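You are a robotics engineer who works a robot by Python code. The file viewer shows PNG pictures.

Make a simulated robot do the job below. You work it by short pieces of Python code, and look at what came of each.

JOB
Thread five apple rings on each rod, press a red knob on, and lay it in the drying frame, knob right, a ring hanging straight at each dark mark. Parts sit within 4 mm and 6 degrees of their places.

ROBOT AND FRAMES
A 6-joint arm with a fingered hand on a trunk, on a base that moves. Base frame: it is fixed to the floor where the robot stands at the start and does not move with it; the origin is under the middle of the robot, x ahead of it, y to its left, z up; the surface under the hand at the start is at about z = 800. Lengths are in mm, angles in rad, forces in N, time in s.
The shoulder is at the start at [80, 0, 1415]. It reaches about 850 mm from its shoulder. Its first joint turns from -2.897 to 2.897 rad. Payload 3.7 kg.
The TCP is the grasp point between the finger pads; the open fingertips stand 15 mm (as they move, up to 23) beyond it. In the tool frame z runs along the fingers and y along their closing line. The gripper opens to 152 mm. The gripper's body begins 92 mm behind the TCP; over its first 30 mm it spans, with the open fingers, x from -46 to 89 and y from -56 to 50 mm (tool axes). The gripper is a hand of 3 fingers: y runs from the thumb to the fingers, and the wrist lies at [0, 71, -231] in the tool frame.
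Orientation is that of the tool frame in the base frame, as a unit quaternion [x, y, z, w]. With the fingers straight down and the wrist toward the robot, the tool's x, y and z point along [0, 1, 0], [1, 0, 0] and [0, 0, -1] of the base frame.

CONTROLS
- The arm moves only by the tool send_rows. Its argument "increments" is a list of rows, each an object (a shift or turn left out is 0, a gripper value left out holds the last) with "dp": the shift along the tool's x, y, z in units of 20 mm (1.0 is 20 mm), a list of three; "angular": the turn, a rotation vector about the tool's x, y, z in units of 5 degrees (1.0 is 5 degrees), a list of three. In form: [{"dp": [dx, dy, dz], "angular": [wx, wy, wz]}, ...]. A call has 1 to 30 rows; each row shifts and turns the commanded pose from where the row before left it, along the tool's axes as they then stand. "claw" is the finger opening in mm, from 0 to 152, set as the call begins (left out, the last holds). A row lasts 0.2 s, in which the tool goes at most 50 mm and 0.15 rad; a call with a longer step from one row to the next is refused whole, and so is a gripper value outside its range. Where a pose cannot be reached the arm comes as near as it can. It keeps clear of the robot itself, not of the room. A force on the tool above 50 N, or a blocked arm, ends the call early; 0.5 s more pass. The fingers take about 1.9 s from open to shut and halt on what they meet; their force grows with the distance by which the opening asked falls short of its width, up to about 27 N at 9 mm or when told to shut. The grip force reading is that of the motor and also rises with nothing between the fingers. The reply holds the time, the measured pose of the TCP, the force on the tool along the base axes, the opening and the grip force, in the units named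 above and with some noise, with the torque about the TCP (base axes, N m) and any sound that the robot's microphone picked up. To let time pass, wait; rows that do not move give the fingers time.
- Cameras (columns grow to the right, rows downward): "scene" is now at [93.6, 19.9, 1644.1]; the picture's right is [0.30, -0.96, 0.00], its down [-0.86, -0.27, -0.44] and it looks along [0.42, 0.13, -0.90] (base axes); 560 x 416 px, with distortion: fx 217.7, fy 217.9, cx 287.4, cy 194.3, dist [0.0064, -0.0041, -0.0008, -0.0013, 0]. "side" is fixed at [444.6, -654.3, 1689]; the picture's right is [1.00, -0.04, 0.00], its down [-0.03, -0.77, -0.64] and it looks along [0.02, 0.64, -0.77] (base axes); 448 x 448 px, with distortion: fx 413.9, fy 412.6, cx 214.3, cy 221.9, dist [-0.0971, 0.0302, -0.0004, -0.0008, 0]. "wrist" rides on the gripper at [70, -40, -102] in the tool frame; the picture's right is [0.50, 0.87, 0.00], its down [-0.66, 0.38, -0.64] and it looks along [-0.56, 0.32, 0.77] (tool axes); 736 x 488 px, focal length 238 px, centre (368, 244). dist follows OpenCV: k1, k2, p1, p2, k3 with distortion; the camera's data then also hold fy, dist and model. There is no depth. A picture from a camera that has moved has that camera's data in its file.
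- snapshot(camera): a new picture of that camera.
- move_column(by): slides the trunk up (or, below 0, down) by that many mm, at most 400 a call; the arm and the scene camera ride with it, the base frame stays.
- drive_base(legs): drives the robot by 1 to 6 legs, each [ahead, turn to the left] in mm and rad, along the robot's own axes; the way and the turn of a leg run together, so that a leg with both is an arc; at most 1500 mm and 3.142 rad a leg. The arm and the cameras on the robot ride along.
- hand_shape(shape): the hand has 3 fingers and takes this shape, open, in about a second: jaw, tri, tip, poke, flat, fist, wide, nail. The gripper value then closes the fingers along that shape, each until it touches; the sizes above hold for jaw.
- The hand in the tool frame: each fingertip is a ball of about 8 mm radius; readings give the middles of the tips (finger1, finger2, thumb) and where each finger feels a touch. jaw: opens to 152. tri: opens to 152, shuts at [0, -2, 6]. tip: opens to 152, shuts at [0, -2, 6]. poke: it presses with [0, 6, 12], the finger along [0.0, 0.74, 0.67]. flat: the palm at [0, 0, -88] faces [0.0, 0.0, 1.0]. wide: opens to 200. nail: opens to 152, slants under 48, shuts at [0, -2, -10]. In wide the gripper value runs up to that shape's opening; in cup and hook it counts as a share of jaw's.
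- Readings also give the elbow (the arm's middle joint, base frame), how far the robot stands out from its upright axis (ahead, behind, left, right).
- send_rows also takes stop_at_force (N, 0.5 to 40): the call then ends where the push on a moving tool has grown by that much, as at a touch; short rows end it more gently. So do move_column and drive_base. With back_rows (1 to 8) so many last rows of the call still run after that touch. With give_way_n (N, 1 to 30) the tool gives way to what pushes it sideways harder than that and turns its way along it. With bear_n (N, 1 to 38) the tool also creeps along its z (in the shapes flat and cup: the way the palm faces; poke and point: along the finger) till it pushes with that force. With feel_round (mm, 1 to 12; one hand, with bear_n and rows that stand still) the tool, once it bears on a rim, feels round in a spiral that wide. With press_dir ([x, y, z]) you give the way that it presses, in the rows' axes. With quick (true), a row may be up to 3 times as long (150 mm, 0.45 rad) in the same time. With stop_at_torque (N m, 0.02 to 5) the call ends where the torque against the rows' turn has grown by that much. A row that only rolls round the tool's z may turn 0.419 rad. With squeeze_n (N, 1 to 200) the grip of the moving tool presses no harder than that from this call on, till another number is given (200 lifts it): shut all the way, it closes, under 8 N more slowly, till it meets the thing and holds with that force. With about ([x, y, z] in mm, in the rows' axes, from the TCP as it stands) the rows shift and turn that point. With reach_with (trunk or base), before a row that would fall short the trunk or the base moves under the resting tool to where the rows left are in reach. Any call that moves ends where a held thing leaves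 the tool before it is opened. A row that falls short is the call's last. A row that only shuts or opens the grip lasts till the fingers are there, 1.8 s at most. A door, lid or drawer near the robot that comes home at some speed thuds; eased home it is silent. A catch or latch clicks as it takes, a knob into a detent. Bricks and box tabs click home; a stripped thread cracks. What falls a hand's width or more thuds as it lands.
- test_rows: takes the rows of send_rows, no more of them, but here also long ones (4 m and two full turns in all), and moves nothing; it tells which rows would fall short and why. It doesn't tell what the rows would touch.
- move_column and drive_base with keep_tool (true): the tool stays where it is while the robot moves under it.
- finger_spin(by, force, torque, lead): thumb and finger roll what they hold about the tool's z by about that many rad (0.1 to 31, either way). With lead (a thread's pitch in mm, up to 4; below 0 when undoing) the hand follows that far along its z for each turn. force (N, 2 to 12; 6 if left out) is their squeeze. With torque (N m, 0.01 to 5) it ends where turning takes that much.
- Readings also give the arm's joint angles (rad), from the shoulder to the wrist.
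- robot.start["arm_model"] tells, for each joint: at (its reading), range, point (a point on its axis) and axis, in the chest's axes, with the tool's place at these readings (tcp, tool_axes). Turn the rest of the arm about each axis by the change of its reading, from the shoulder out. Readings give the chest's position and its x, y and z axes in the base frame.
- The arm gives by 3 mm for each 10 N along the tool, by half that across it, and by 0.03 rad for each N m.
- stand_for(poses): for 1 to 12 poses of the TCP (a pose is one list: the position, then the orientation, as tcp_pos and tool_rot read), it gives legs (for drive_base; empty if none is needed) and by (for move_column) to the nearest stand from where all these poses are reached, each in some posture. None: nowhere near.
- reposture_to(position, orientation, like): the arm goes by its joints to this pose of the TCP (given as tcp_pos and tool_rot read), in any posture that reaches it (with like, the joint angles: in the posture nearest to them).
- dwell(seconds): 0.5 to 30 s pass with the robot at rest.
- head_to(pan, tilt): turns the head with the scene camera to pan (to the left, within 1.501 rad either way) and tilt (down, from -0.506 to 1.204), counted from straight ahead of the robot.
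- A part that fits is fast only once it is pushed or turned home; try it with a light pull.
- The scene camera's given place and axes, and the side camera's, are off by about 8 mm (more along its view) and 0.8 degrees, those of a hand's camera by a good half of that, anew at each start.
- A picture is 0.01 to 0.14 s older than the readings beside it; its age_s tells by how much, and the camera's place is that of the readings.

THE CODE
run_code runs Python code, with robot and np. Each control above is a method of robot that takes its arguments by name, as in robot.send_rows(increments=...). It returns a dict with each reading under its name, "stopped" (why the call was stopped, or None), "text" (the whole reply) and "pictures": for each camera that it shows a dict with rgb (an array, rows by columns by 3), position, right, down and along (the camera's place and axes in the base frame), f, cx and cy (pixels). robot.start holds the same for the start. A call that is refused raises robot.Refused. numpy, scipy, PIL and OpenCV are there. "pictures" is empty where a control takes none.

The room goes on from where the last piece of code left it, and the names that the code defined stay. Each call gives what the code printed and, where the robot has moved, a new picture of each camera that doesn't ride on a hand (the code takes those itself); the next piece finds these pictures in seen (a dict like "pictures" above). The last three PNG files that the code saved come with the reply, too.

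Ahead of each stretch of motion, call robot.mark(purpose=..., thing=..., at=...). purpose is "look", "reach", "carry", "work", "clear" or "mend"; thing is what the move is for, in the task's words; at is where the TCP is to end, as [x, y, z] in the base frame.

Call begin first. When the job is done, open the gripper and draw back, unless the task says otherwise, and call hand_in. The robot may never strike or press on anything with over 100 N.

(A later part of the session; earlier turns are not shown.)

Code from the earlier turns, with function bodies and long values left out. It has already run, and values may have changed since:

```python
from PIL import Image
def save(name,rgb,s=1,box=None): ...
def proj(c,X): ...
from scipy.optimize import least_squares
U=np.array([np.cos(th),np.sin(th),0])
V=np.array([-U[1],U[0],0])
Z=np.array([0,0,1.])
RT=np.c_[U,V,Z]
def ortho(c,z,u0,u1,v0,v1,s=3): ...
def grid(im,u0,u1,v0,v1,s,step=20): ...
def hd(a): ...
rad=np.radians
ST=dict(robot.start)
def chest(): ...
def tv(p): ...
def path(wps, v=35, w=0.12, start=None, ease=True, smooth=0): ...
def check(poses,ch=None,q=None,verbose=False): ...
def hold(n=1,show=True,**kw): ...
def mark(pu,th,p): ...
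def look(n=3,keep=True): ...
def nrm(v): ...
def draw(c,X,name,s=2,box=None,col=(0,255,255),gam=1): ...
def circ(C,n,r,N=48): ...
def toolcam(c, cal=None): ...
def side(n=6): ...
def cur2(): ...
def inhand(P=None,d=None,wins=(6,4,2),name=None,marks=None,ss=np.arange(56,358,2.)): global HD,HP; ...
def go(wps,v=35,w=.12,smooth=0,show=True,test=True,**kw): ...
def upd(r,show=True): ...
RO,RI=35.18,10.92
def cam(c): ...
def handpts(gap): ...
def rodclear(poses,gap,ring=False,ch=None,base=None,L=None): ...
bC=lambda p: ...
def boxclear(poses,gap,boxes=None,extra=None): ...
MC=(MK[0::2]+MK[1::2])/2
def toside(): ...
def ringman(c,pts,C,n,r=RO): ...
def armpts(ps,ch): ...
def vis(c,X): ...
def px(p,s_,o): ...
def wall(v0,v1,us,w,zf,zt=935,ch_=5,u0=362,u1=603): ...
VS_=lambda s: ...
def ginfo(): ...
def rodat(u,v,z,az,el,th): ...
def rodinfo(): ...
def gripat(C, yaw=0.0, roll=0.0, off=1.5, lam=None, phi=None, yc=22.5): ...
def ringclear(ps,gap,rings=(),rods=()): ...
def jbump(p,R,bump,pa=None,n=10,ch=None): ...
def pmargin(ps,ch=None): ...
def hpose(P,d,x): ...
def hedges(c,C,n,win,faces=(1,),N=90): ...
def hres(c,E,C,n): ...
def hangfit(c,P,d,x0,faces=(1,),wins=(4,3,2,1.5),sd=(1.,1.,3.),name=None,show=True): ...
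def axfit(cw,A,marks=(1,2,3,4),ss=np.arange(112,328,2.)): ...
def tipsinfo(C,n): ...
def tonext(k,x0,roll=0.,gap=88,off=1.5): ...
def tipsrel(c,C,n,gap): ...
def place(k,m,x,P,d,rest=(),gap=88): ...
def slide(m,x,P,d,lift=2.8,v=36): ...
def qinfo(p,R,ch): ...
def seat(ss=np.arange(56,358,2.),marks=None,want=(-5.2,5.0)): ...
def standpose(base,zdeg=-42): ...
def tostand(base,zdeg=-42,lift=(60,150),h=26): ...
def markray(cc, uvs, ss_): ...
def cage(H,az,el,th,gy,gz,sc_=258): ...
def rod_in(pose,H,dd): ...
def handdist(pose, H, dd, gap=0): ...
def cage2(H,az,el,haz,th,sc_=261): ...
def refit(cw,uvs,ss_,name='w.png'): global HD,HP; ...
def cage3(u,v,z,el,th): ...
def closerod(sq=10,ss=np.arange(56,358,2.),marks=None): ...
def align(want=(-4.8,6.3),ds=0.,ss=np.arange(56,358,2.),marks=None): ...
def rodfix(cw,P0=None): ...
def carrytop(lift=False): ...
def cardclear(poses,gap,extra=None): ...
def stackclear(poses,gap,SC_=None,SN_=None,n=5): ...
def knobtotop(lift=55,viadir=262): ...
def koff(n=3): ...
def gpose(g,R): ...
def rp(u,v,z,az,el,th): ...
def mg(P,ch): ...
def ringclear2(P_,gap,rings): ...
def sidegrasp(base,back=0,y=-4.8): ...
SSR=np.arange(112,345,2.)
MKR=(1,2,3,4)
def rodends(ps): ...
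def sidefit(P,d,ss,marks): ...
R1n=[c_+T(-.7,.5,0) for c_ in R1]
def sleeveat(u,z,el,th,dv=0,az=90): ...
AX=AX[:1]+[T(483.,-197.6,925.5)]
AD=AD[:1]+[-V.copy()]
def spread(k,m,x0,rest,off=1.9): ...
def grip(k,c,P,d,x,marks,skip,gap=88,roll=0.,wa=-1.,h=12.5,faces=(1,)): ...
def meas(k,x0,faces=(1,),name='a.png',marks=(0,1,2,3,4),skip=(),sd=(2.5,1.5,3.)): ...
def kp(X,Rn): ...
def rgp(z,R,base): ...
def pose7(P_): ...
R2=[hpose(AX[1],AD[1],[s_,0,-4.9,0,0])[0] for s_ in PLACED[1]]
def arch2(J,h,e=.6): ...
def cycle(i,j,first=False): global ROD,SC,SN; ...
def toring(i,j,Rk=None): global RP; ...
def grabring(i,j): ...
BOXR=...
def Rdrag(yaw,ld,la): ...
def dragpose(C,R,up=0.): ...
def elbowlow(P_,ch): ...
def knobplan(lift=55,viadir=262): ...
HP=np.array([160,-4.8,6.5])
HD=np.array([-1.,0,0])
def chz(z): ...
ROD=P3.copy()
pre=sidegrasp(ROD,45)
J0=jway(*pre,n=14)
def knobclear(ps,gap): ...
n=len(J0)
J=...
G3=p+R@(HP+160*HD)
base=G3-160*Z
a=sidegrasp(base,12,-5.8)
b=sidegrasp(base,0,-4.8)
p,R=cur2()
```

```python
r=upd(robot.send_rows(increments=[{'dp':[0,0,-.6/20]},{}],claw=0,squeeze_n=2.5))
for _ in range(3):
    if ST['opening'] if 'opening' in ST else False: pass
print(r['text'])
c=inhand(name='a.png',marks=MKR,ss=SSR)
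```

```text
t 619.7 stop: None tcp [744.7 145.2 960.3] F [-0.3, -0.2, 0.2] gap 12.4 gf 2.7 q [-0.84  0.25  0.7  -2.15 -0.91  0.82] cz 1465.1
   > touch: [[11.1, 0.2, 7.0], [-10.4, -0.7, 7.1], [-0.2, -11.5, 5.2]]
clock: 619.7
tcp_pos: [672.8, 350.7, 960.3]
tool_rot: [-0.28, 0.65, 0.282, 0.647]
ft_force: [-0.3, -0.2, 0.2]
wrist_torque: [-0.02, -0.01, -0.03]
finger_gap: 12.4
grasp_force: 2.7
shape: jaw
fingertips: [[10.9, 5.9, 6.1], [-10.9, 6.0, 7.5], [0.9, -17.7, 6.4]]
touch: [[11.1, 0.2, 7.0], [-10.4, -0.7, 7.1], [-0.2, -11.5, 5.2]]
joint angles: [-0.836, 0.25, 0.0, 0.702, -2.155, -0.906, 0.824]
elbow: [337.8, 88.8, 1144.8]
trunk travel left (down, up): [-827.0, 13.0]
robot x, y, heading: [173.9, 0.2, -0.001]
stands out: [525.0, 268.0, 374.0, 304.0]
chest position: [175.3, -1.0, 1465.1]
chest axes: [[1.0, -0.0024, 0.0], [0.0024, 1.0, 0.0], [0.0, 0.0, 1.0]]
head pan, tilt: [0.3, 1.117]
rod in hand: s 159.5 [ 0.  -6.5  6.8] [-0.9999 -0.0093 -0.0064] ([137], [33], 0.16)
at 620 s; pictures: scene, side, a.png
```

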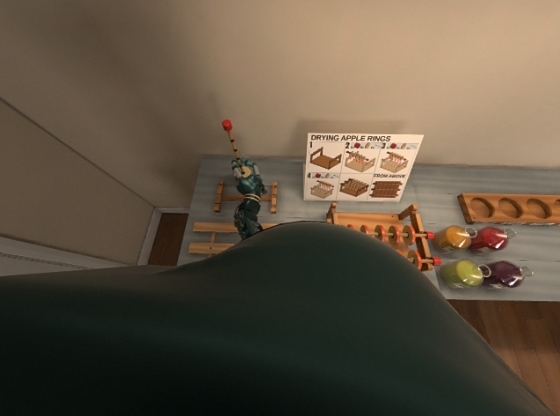

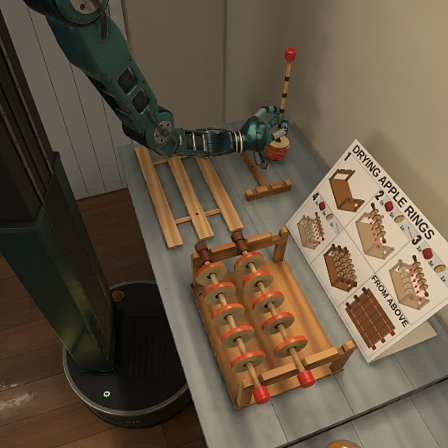

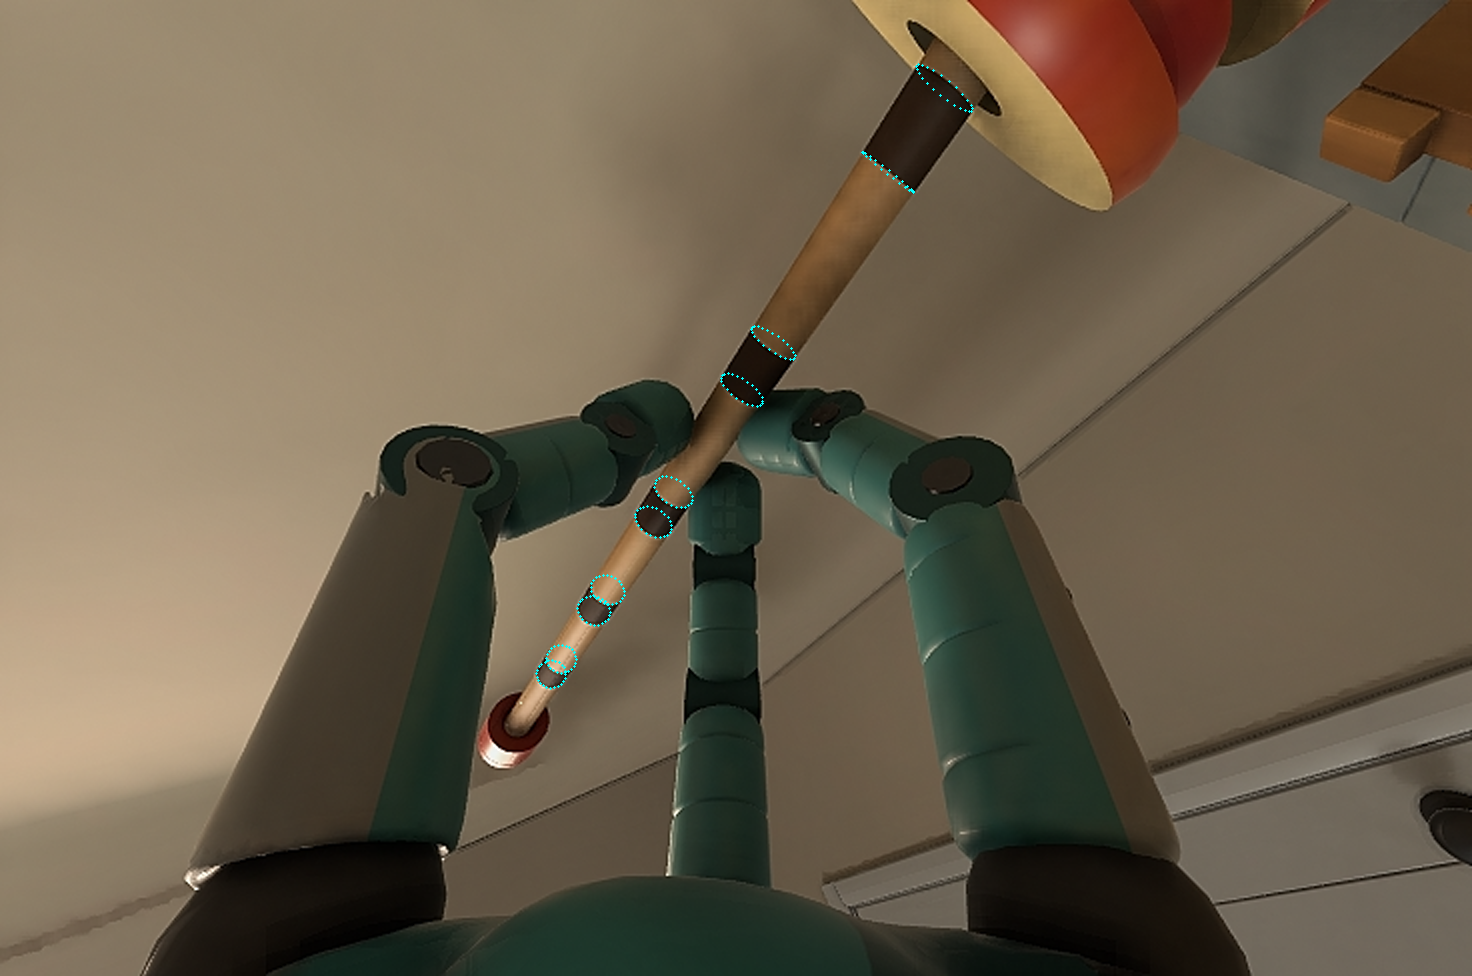

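```python
r=hold(1,claw=0,squeeze_n=11); c=inhand(marks=MKR,ss=SSR); print(ST['fingertips'])
if 5.3<(HP+(-HP[0]/HD[0])*HD)[2]<8:
    r=hold(2,claw=0,squeeze_n=19); c=inhand(name='a.png',marks=MKR,ss=SSR); print(ST['fingertips'])
```

```text
t 620.4 stop: None tcp [744.7 145.3 960.5] F [0.1, 0.2, 0.0] gap 13.1 gf 11.2 q [-0.84  0.25  0.7  -2.15 -0.91  0.82] cz 1465.1
   > mean force: [0.18, -0.13, 0.44]
   > touch: [[8.4, -0.2, 5.3], [-6.9, -1.0, 4.5], [0.2, -12.6, 5.6]]
rod in hand: s 159.5 [ 0.  -7.3  6. ] [-0.9999 -0.0145 -0.0076] ([126], [31], 0.17)
[[7.7, 4.8, 3.3], [-8.2, 3.6, 3.3], [0.9, -17.7, 6.4]]
t 621.3 stop: None tcp [744.7 145.3 960.5] F [0.0, 0.1, 0.3] gap 12.6 gf 19.3 q [-0.84  0.25  0.7  -2.15 -0.91  0.83] cz 1465.1
   > mean force: [0.08, 0.03, 0.44]
   > touch: [[5.4, -1.0, 3.8], [-4.7, -0.4, 4.6], [-0.3, -12.9, 5.8]]
rod in hand: s 159.6 [ 0.  -7.7  5.9] [-0.9999 -0.0153 -0.0055] ([124], [32], 0.15)
[[6.9, 3.4, 2.9], [-5.9, 4.6, 4.3], [0.9, -17.7, 6.4]]
at 621 s; pictures: scene, side, a.png
```

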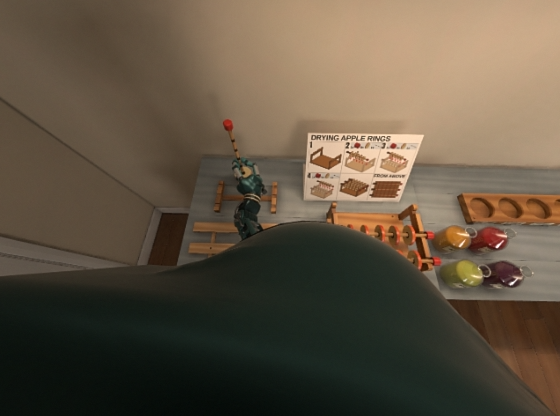

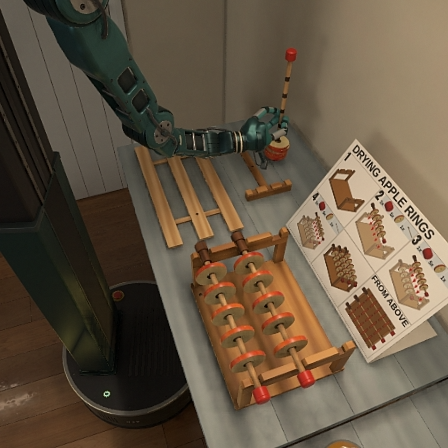

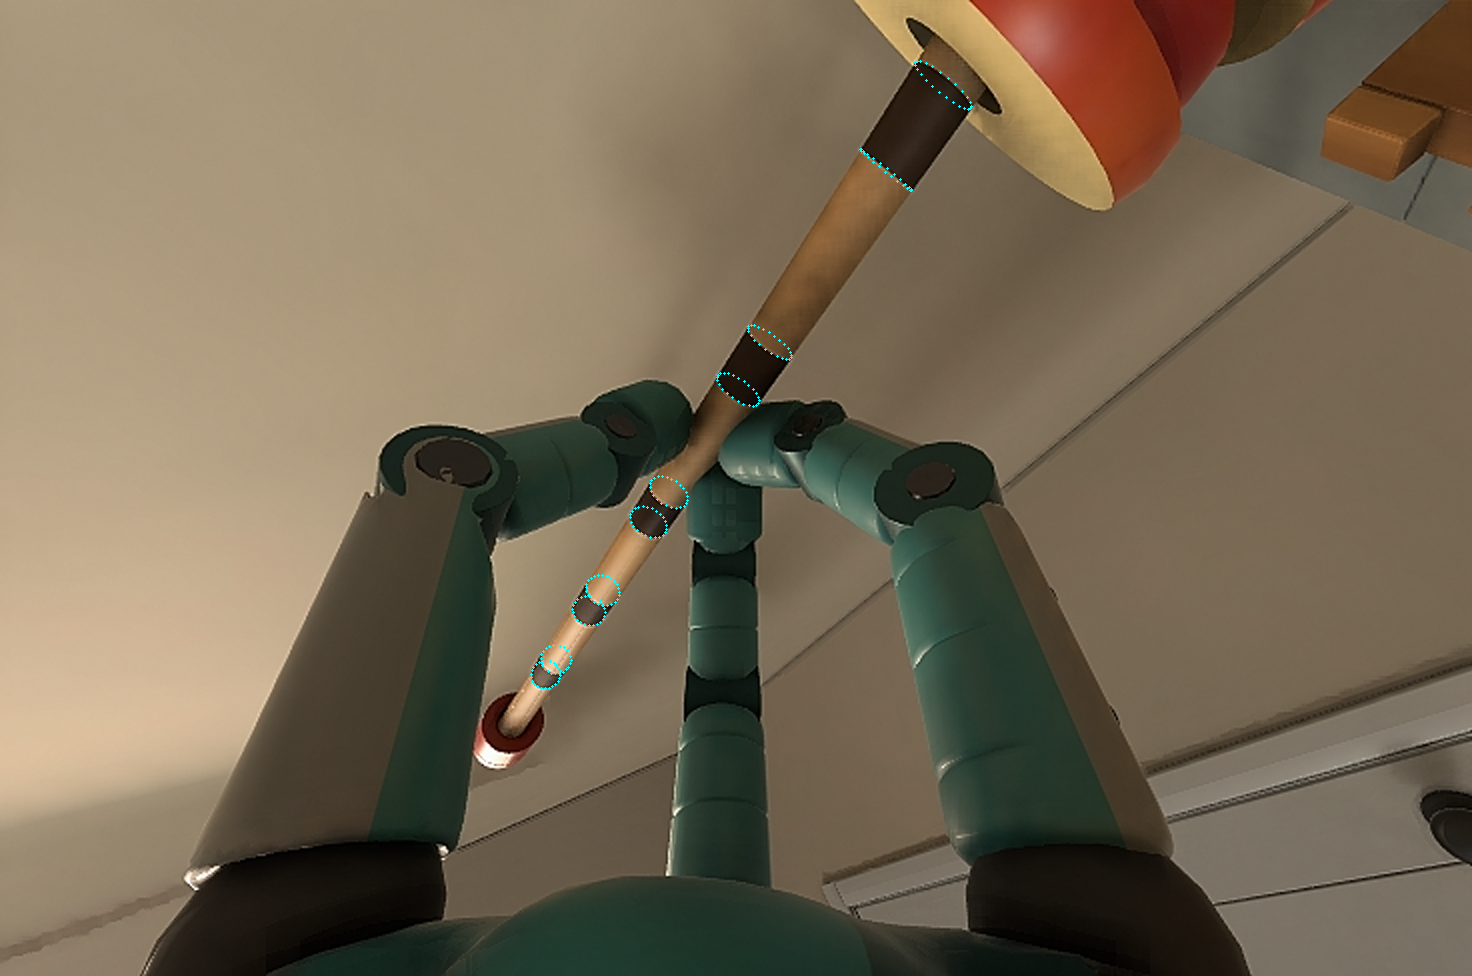

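```python
mark('carry','loaded rod',sleeveat(574,925,0,-42)[0])
p,R=cur2()
r=go([(p+45*Z,R)],v=14)
c=inhand(name='a.png',marks=MKR,ss=SSR); rodinfo(); print(ST['fingertips'])
def rodextra(s_rings=(26,66)):
    P=[HP+s*HD for s in np.arange(0,373,12.)]; r_=[14 if s<24 else (12.5 if s>345 else 6) for s in np.arange(0,373,12.)]
    e1=nrm(np.cross(HD,Z))
    for s in s_rings: P+=list(circ(HP+s*HD,HD,RO+1,12)); r_+=[5]*12
    return np.array(P),np.array(r_,float)
LAID=list(R1n)+list(R2); print(np.array([tv(x) for x in LAID]))
def extraclear(ps,ex):
    out=[]
    for p_,R_ in ps:
        X=p_+ex[0]@R_.T; m=np.full(len(X),1e9)
        for C in LAID:
            d=X-C; ax=np.abs(d@V); ra=np.hypot(d@U,d[:,2]); m=np.minimum(m,np.hypot(np.clip(ax-4.5,0,None),np.clip(ra-RO,0,None))-ex[1])
        out.append(int(m.min()))
    return out
W=[rodat(*a) for a in [(700,70,1065,108,-58,-89),(655,-60,1095,90,-10,-87),(610,-205,1150,74,48,-85)]]
pp=path(W,v=26,w=.1,smooth=1.2); check(pp); ex=rodextra((26,66,125))
print(boxclear(pp,12,None,ex)); print(boxclear(pp,12,BOXR,ex)); print(cardclear(pp,12,ex)); print(extraclear(pp,ex)); print(rodends(pp))
```

```text
t 622.7 stop: None tcp [ 745.7  145.9 1005. ] F [-0.5, 0.3, -2.3] gap 12.6 gf 18.7 q [-0.84  0.13  1.08 -1.95 -0.78  0.52] cz 1465.1
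   > touch: [[3.6, 0.1, 4.7], [-3.6, 0.6, 3.3], [-1.0, -14.7, 5.5]]
rod in hand: s 160.0 [ 0.  -8.   5.9] [-1.     -0.0025 -0.0051] ([135], [30], 0.13)
grasp [ 754.7  141.9 1005.4] head [755.  142.5 845.5] knob [ 754.4  141.1 1205.5] az -111.4 el 89.7
[[6.1, 3.7, 3.1], [-6.7, 3.5, 3.5], [0.0, -19.4, 7.0]]
[[ 394.  -277.3  920.1]
 [ 394.  -329.7  920.1]
 [ 394.  -382.1  920.1]
 [ 394.  -434.5  920.1]
 [ 394.  -486.9  920.1]
 [ 483.9 -489.4  919.4]
 [ 483.9 -435.7  919.4]
 [ 483.9 -385.1  919.4]
 [ 483.9 -329.7  919.4]
 [ 483.8 -279.   919.3]]
rows 27 margin 0.22 jump 0.17 end [ 0.55 -0.28  2.33  0.97 -1.5   0.02]
[267, 261, 257, 254, 252, 251, 246, 239, 232, 224, 217, 210, 204, 197, 191, 182, 169, 157, 147, 138, 130, 124, 118, 113, 108, 104, 101]
[71, 80, 86, 91, 99, 109, 120, 131, 143, 150, 157, 166, 175, 186, 195, 199, 200, 201, 202, 204, 205, 207, 210, 212, 215, 218, 220]
[168, 171, 175, 176, 174, 172, 169, 156, 144, 136, 132, 132, 133, 135, 139, 136, 133, 132, 133, 134, 138, 143, 149, 156, 157, 158, 159]
[432, 422, 411, 401, 391, 382, 372, 362, 352, 342, 323, 301, 280, 259, 239, 221, 204, 187, 170, 153, 136, 121, 107, 94, 82, 71, 66]
[[ 747  143  850  754  126 1222]
 [ 733  145  861  753   97 1230]
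 [ 719  146  874  750   67 1236]
 [ 706  148  887  747   38 1240]
 [ 693  149  902  743    9 1243]
 [ 682  150  918  738  -20 1244]
 [ 673  150  932  733  -49 1241]
 [ 668  148  945  727  -79 1234]
 [ 665  146  958  720 -109 1224]
 [ 662  142  972  712 -137 1213]
 [ 660  137  987  704 -164 1201]
 [ 658  131 1002  695 -189 1188]
 [ 656  124 1019  685 -212 1174]
 [ 656  116 1036  675 -234 1159]
 [ 655  106 1053  664 -254 1144]
 [ 655   96 1071  654 -272 1129]
 [ 654   84 1091  644 -287 1114]
 [ 654   70 1111  635 -301 1099]
 [ 653   55 1131  626 -313 1084]
 [ 652   39 1151  618 -322 1069]
 [ 651   21 1171  609 -330 1055]
 [ 650    2 1190  601 -336 1041]
 [ 648  -19 1209  594 -340 1028]
 [ 646  -41 1227  587 -342 1016]
 [ 644  -65 1244  580 -343 1006]
 [ 641  -89 1261  574 -342  996]
 [ 640 -102 1269  571 -341  992]]
at 623 s; pictures: scene, side, a.png
```

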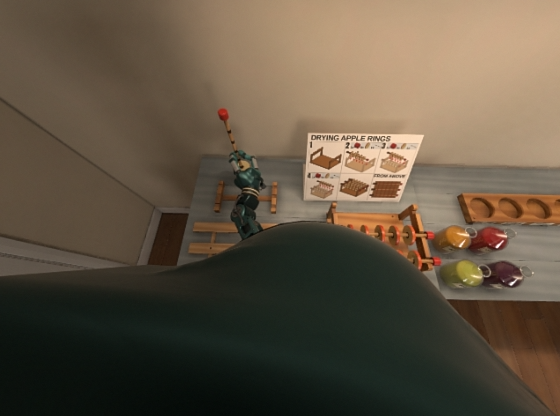

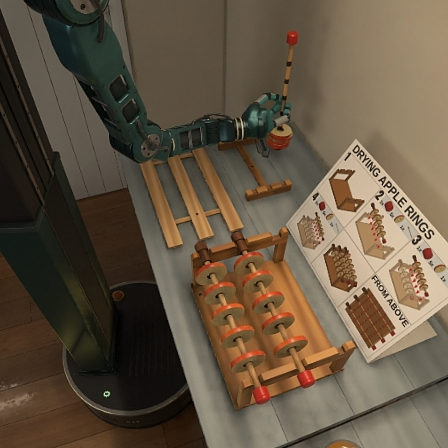

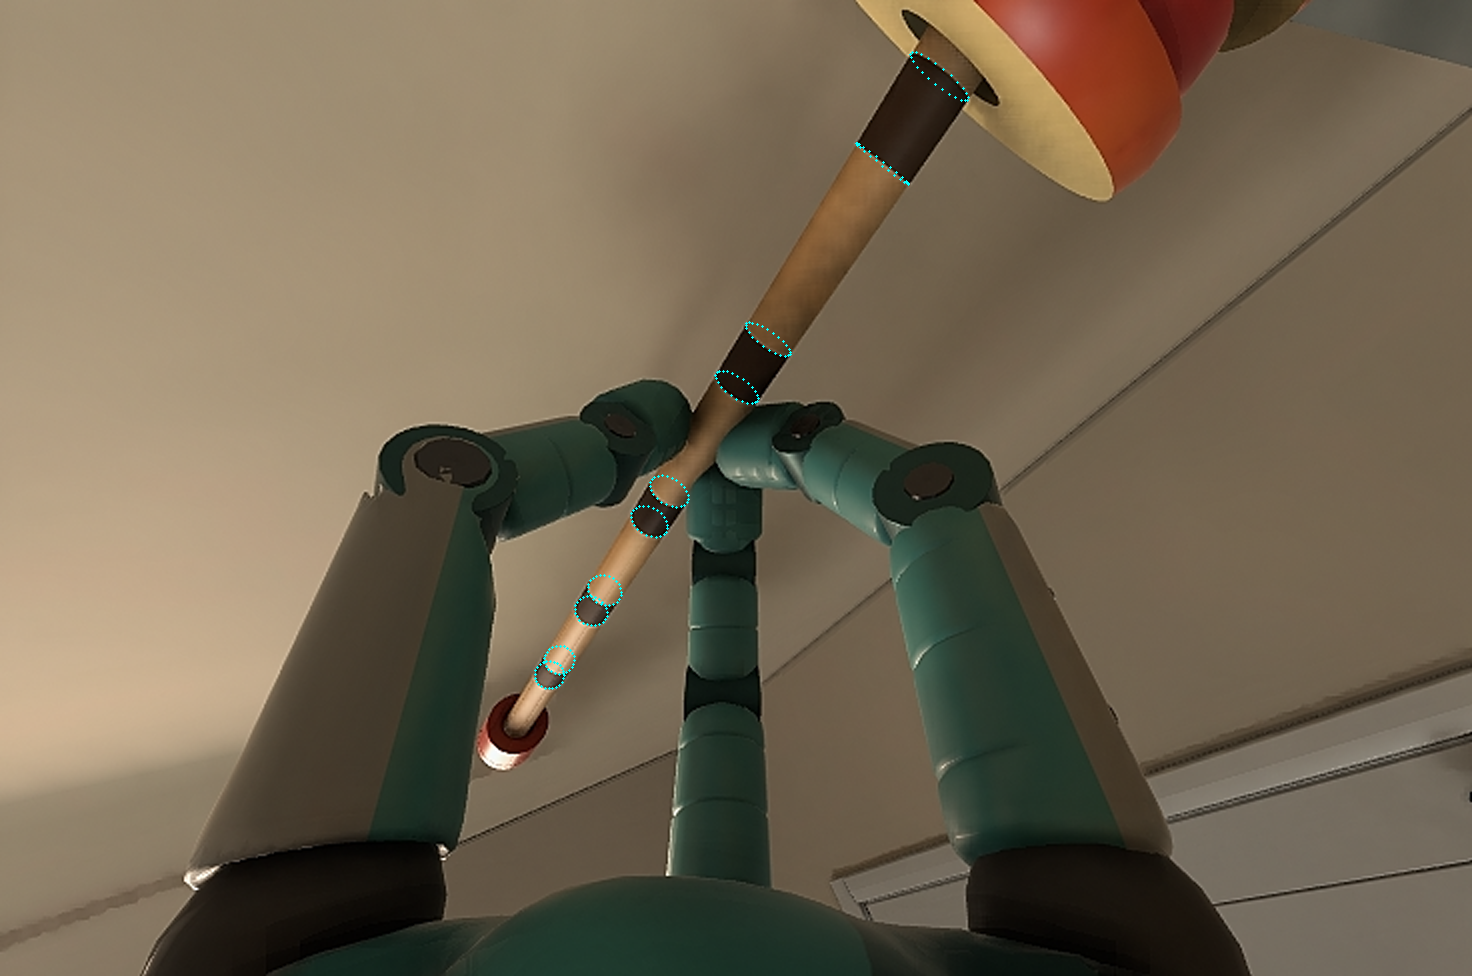

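```python
W=[rodat(*a) for a in [(700,70,1065,108,-58,-89),(655,-60,1095,90,-10,-87),(610,-205,1150,75,52,-85)]]
pp=path(W,v=26,w=.1,smooth=1.2); check(pp); print(min(boxclear(pp,12,None,ex)),min(cardclear(pp,12,ex)),min(extraclear(pp,ex)))
r=go(W,v=26,w=.1,smooth=1.2)
print(ST['fingertips'])
c=look(); save(c['rgb'],'b.png') if False else None
c=inhand(name='a.png',marks=(2,3,4),ss=np.arange(165,345,2.),wins=(9,6,4,2)); rodinfo()
```

```text
rows 28 margin 0.23 jump 0.17 end [ 0.59 -0.27  2.29  1.04 -1.53  0.02]
89 132 64
t 628.8 stop: None tcp [ 602.1 -210.4 1155.7] F [-0.3, 1.6, -2.8] gap 12.7 gf 18.8 q [ 0.59 -0.27  2.3   1.04 -1.53  0.02] cz 1465.1
   > touch: [[0.5, -1.3, 2.9], [-3.8, -0.1, 4.8], [0.6, -14.8, 6.5]]
[[2.4, 2.2, 1.2], [-5.7, 3.5, 2.8], [0.0, -19.4, 7.0]]
rod in hand: s 190.8 [  0.  -10.1 -25.7] [-0.9704  0.0052  0.2413] ([54], [8], 0.61)
grasp [ 578.3 -197.3 1151.1] head [ 562.1  -77.5 1298.6] knob [ 592.6 -303.7 1020.2] az -82.3 el -50.7
at 629 s; pictures: scene, side, a.png
```

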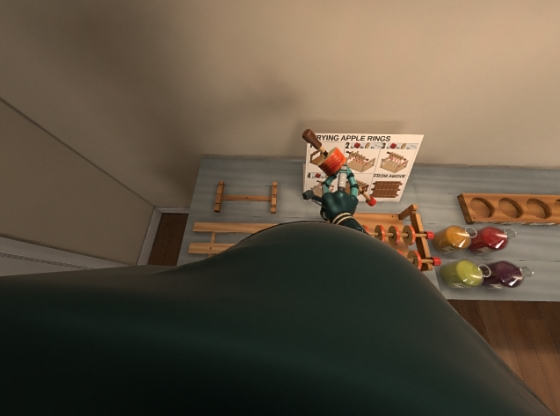

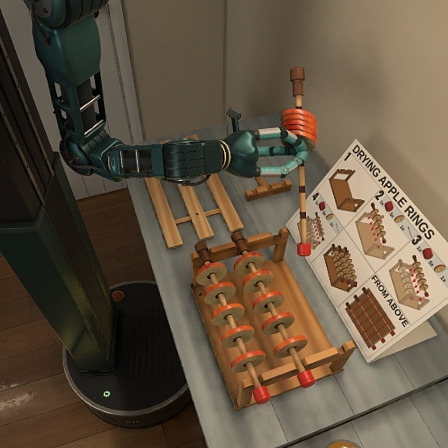

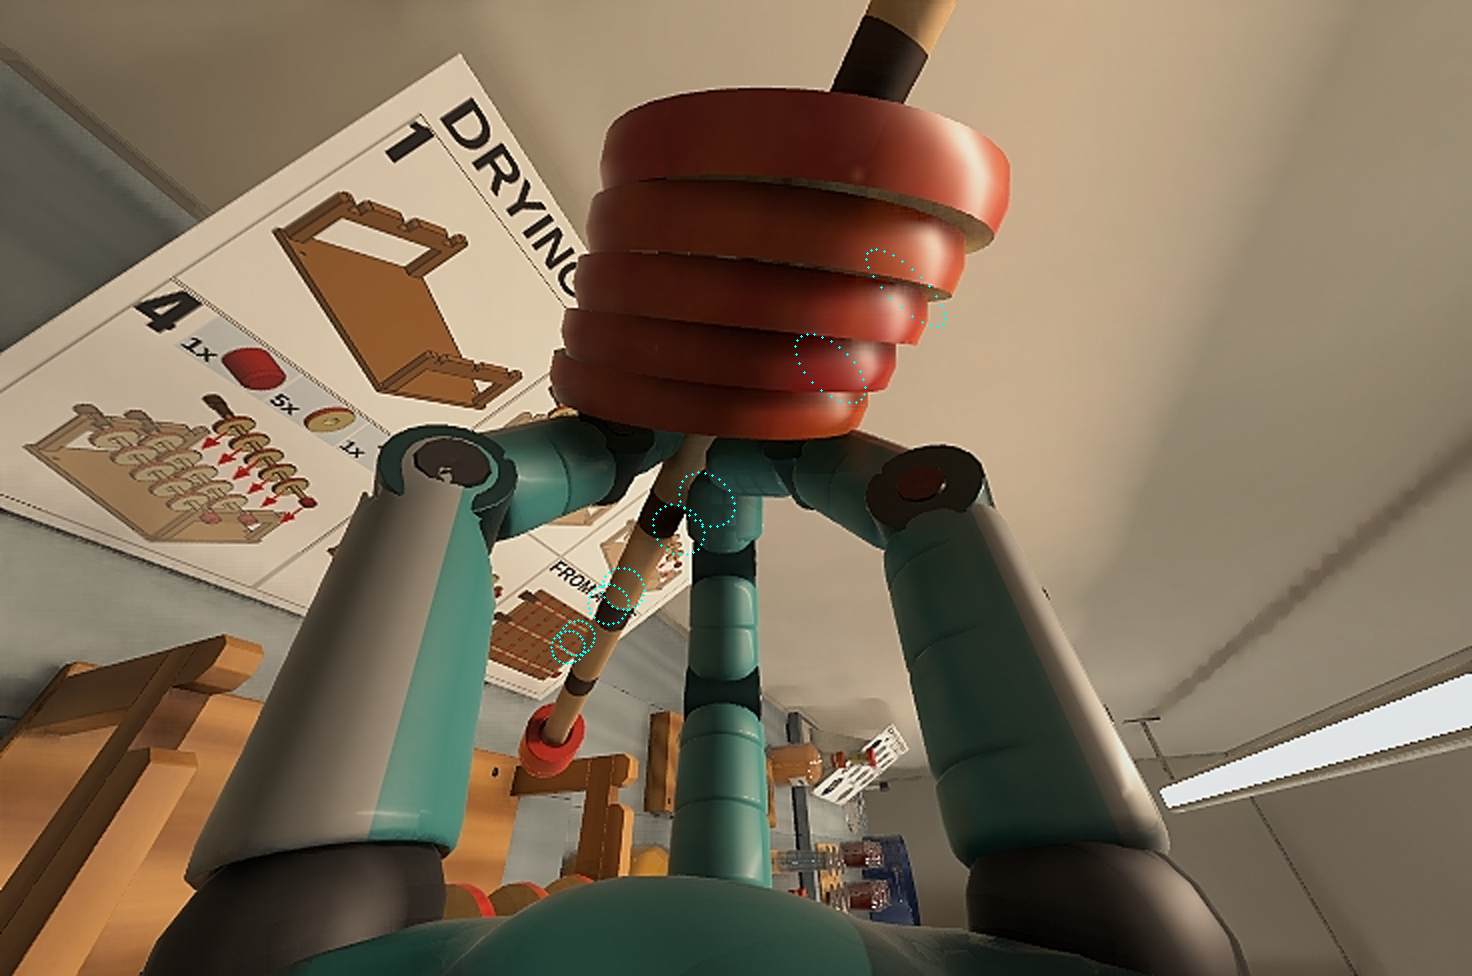

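```python
ct=toolcam(c)
obs={MC[2]:(665,513),MC[3]:(612,612),MC[4]:(578,684),360:(551,740)}
def f(x):
    d=nrm([-1,x[3],x[4]]); P=np.array([0,x[1],x[2]])-x[0]*d
    return np.r_[np.concatenate([proj(ct,(P+s*d)[None])[0]-np.array(uv)/2 for s,uv in obs.items()]),(x[1]+8)/2,(x[2]-5.5)/2]
s=least_squares(f,[160,-8,6,0,0]); x=s.x; print(x.round(3),s.fun.round(1))
HD=nrm([-1,x[3],x[4]]); HP=np.array([0,x[1],x[2]])-x[0]*HD
c=inhand(name='a.png',marks=(2,3,4),ss=np.r_[np.arange(60,90,2.),np.arange(170,345,2.)],wins=(4,3,2)); rodinfo()
```

```text
[ 1.59344e+02 -8.60300e+00  3.57000e+00  9.50000e-02 -6.00000e-03] [-1.   0.7  1.2 -0.2  1.2 -2.3 -1.3  1.6 -0.3 -1. ]
rod in hand: s 159.0 [ 0.  -8.6  7.1] [-0.9953  0.0955 -0.0147] ([120], [25], 0.25)
grasp [ 610.2 -204.8 1150.4] head [ 639.   -99.  1265.6] knob [ 573.9 -338.4 1004.7] az -105.2 el -46.5
at 629 s; pictures: a.png
```

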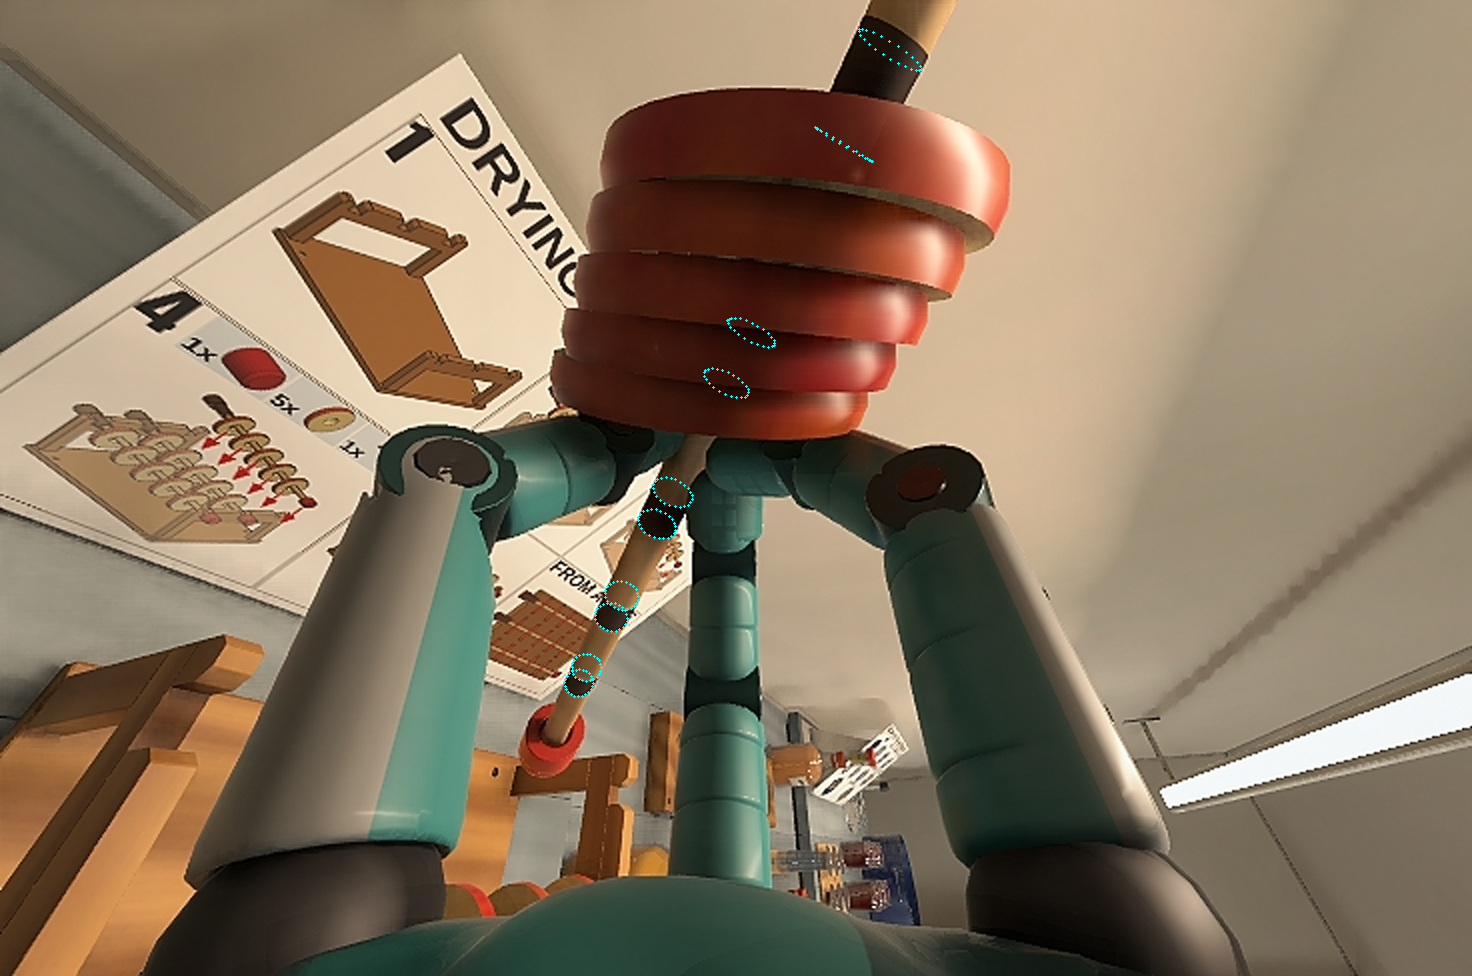

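```python
UB=574.
ex=rodextra((90,110,135))
W=[rodat(592,-290,1075,84,24,-78),sleeveat(UB,995,0,-68)]
pp=path(W,v=24,w=.1,smooth=1.2); check(pp)
print(boxclear(pp,12,None,ex)); print(cardclear(pp,12,ex)); print(extraclear(pp,ex)); print(ringclear(pp,12,LAID,AX[:2])); print(rodends(pp)[::3])
for a in [(995,0,-68),(975,-2.5,-61),(959,-5.5,-54),(937,-6.5,-51),(925.5,-6.8,-49),(924.5,-3.3,-44),(924.6,.1,-42)]:
    P_=sleeveat(UB,*a); print(a,ringclear2(P_,12,R2),boxclear([P_],12),cardclear([P_],12),qinfo(*P_,chest())[0])
```

```text
rows 11 margin 0.19 jump 0.12 end [ 0.84  0.08  1.73  0.47 -1.65 -1.  ]
[117, 133, 106, 82, 62, 48, 41, 41, 43, 45, 45]
[160, 160, 160, 158, 154, 150, 145, 141, 136, 131, 129]
[69, 64, 63, 62, 63, 63, 66, 69, 66, 48, 41]
[168, 150, 133, 120, 102, 86, 72, 57, 41, 27, 24]
[[ 636 -103 1253  571 -362  994]
 [ 618 -129 1178  569 -446  989]
 [ 599 -158 1096  570 -514  990]
 [ 578 -191 1009  573 -562  994]]
(995, 0, -68) {'body': 50, 'cam': 38, 'neck': 104, 'wrist': 168, 'f1': 84, 'f2': 81, 'thumb': 24} [67] [160] 0.35
(975, -2.5, -61) {'body': 48, 'cam': 33, 'neck': 104, 'wrist': 169, 'f1': 76, 'f2': 73, 'thumb': 18} [63] [154] 0.33
(959, -5.5, -54) {'body': 48, 'cam': 32, 'neck': 105, 'wrist': 171, 'f1': 71, 'f2': 70, 'thumb': 16} [61] [147] 0.29
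(937, -6.5, -51) {'body': 33, 'cam': 16, 'neck': 90, 'wrist': 157, 'f1': 60, 'f2': 59, 'thumb': 7} [47] [137] 0.33
(925.5, -6.8, -49) {'body': 25, 'cam': 8, 'neck': 83, 'wrist': 149, 'f1': 55, 'f2': 55, 'thumb': 5} [41] [131] 0.34
(924.5, -3.3, -44) {'body': 26, 'cam': 12, 'neck': 83, 'wrist': 150, 'f1': 54, 'f2': 52, 'thumb': 5} [46] [126] 0.25
(924.6, 0.1, -42) {'body': 22, 'cam': 12, 'neck': 79, 'wrist': 145, 'f1': 53, 'f2': 50, 'thumb': 6} [49] [123] 0.22
at 629 s; pictures: none, as the robot has not moved
```

```python
r=go(W,v=24,w=.1,smooth=1.2)
print(ST['fingertips'])
SSL=np.r_[np.arange(60,80,2.),np.arange(170,345,2.)]
c=inhand(name='a.png',marks=(2,3,4),ss=SSL,wins=(6,4,3,2)); rodinfo()
```

```text
t 631.5 stop: None tcp [ 569.8 -357.9 1004.6] F [-0.9, 0.7, -1.8] gap 12.0 gf 19.1 q [ 0.84  0.08  1.73  0.48 -1.65 -1.02] cz 1465.2
   > touch: [[0.6, -0.5, 4.5], [-4.1, 0.5, 4.9], [0.0, -14.7, 6.1]]
[[3.0, 2.4, 2.2], [-5.7, 3.5, 2.8], [0.0, -19.4, 7.0]]
rod in hand: s 161.0 [ 0.  -9.   5.3] [-0.9952  0.0956 -0.0189] ([138], [30], 0.12)
grasp [ 570.9 -355.7  994.4] head [ 570.9 -194.7  993.7] knob [ 570.9 -554.7  995.4] az -90.0 el 0.3
at 631 s; pictures: scene, side, a.png
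```

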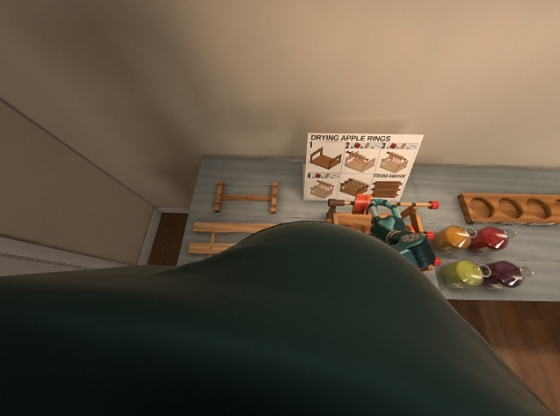

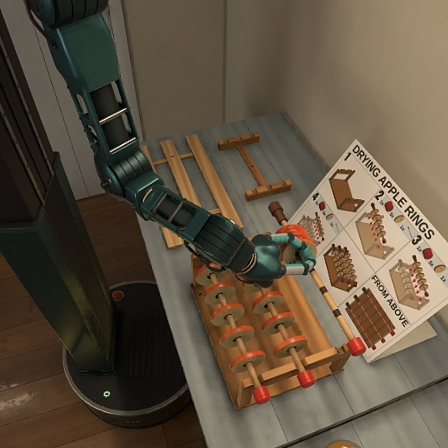

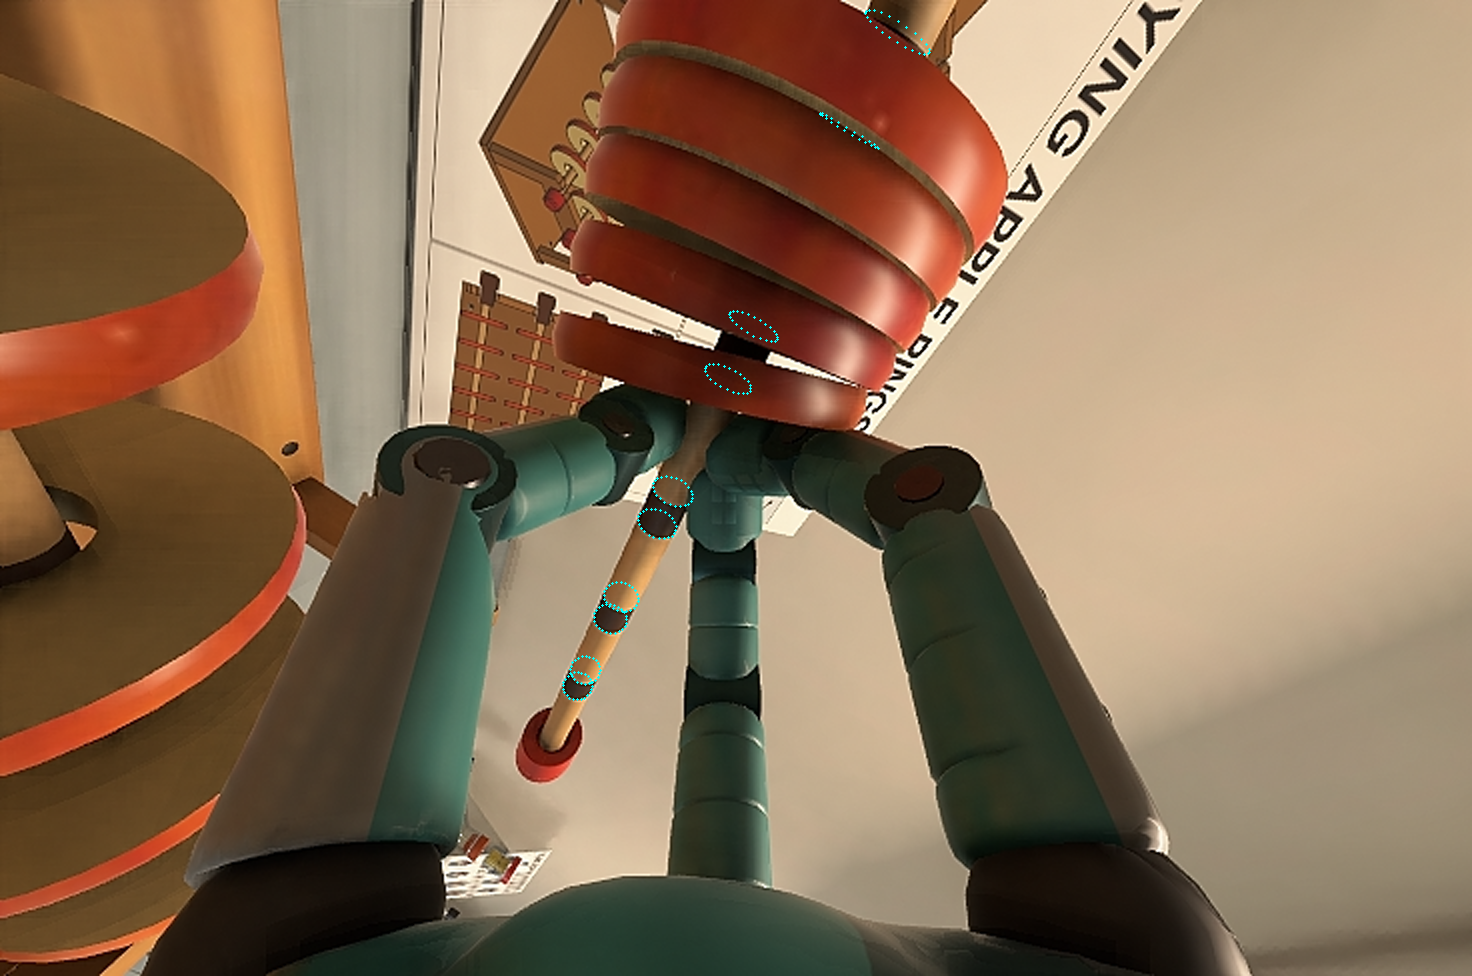

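```python
cw=cam(c); cs=side()
p,R=cur2()
X=np.concatenate([circ(C+s*V,V,RO-1.2,60) for C in R2 for s in (-4.5,4.5)])
draw(cw,X,'a.png',3,(0,0,260,488))
Xr=np.concatenate([circ(p+R@(HP+s*HD),R@HD,r_,24) for s,r_ in ((0,14),(22,14),(52,10),(348.5,12),(372,12))])
Xa=np.concatenate([circ(AX[1]+s*AD[1],AD[1],r_,24) for s,r_ in ((0,14),(22,14),(52,10),(348.5,12),(372,12))])
draw(cs,np.r_[Xr,Xa],'b.png',5,(185,190,385,420))
A=grid(ortho(cs,935,440,620,-260,-190,5),440,620,-260,-190,5,10); B_=grid(ortho(cs,935,440,620,-570,-500,5),440,620,-570,-500,5,10)
Image.fromarray(np.concatenate([A,B_],1)).save('c.png'); print(AD[1]@RT)
```

```text
[ 4.99999875e-04 -9.99999750e-01  4.99999875e-04]
at 631 s; pictures: a.png, b.png, c.png
```

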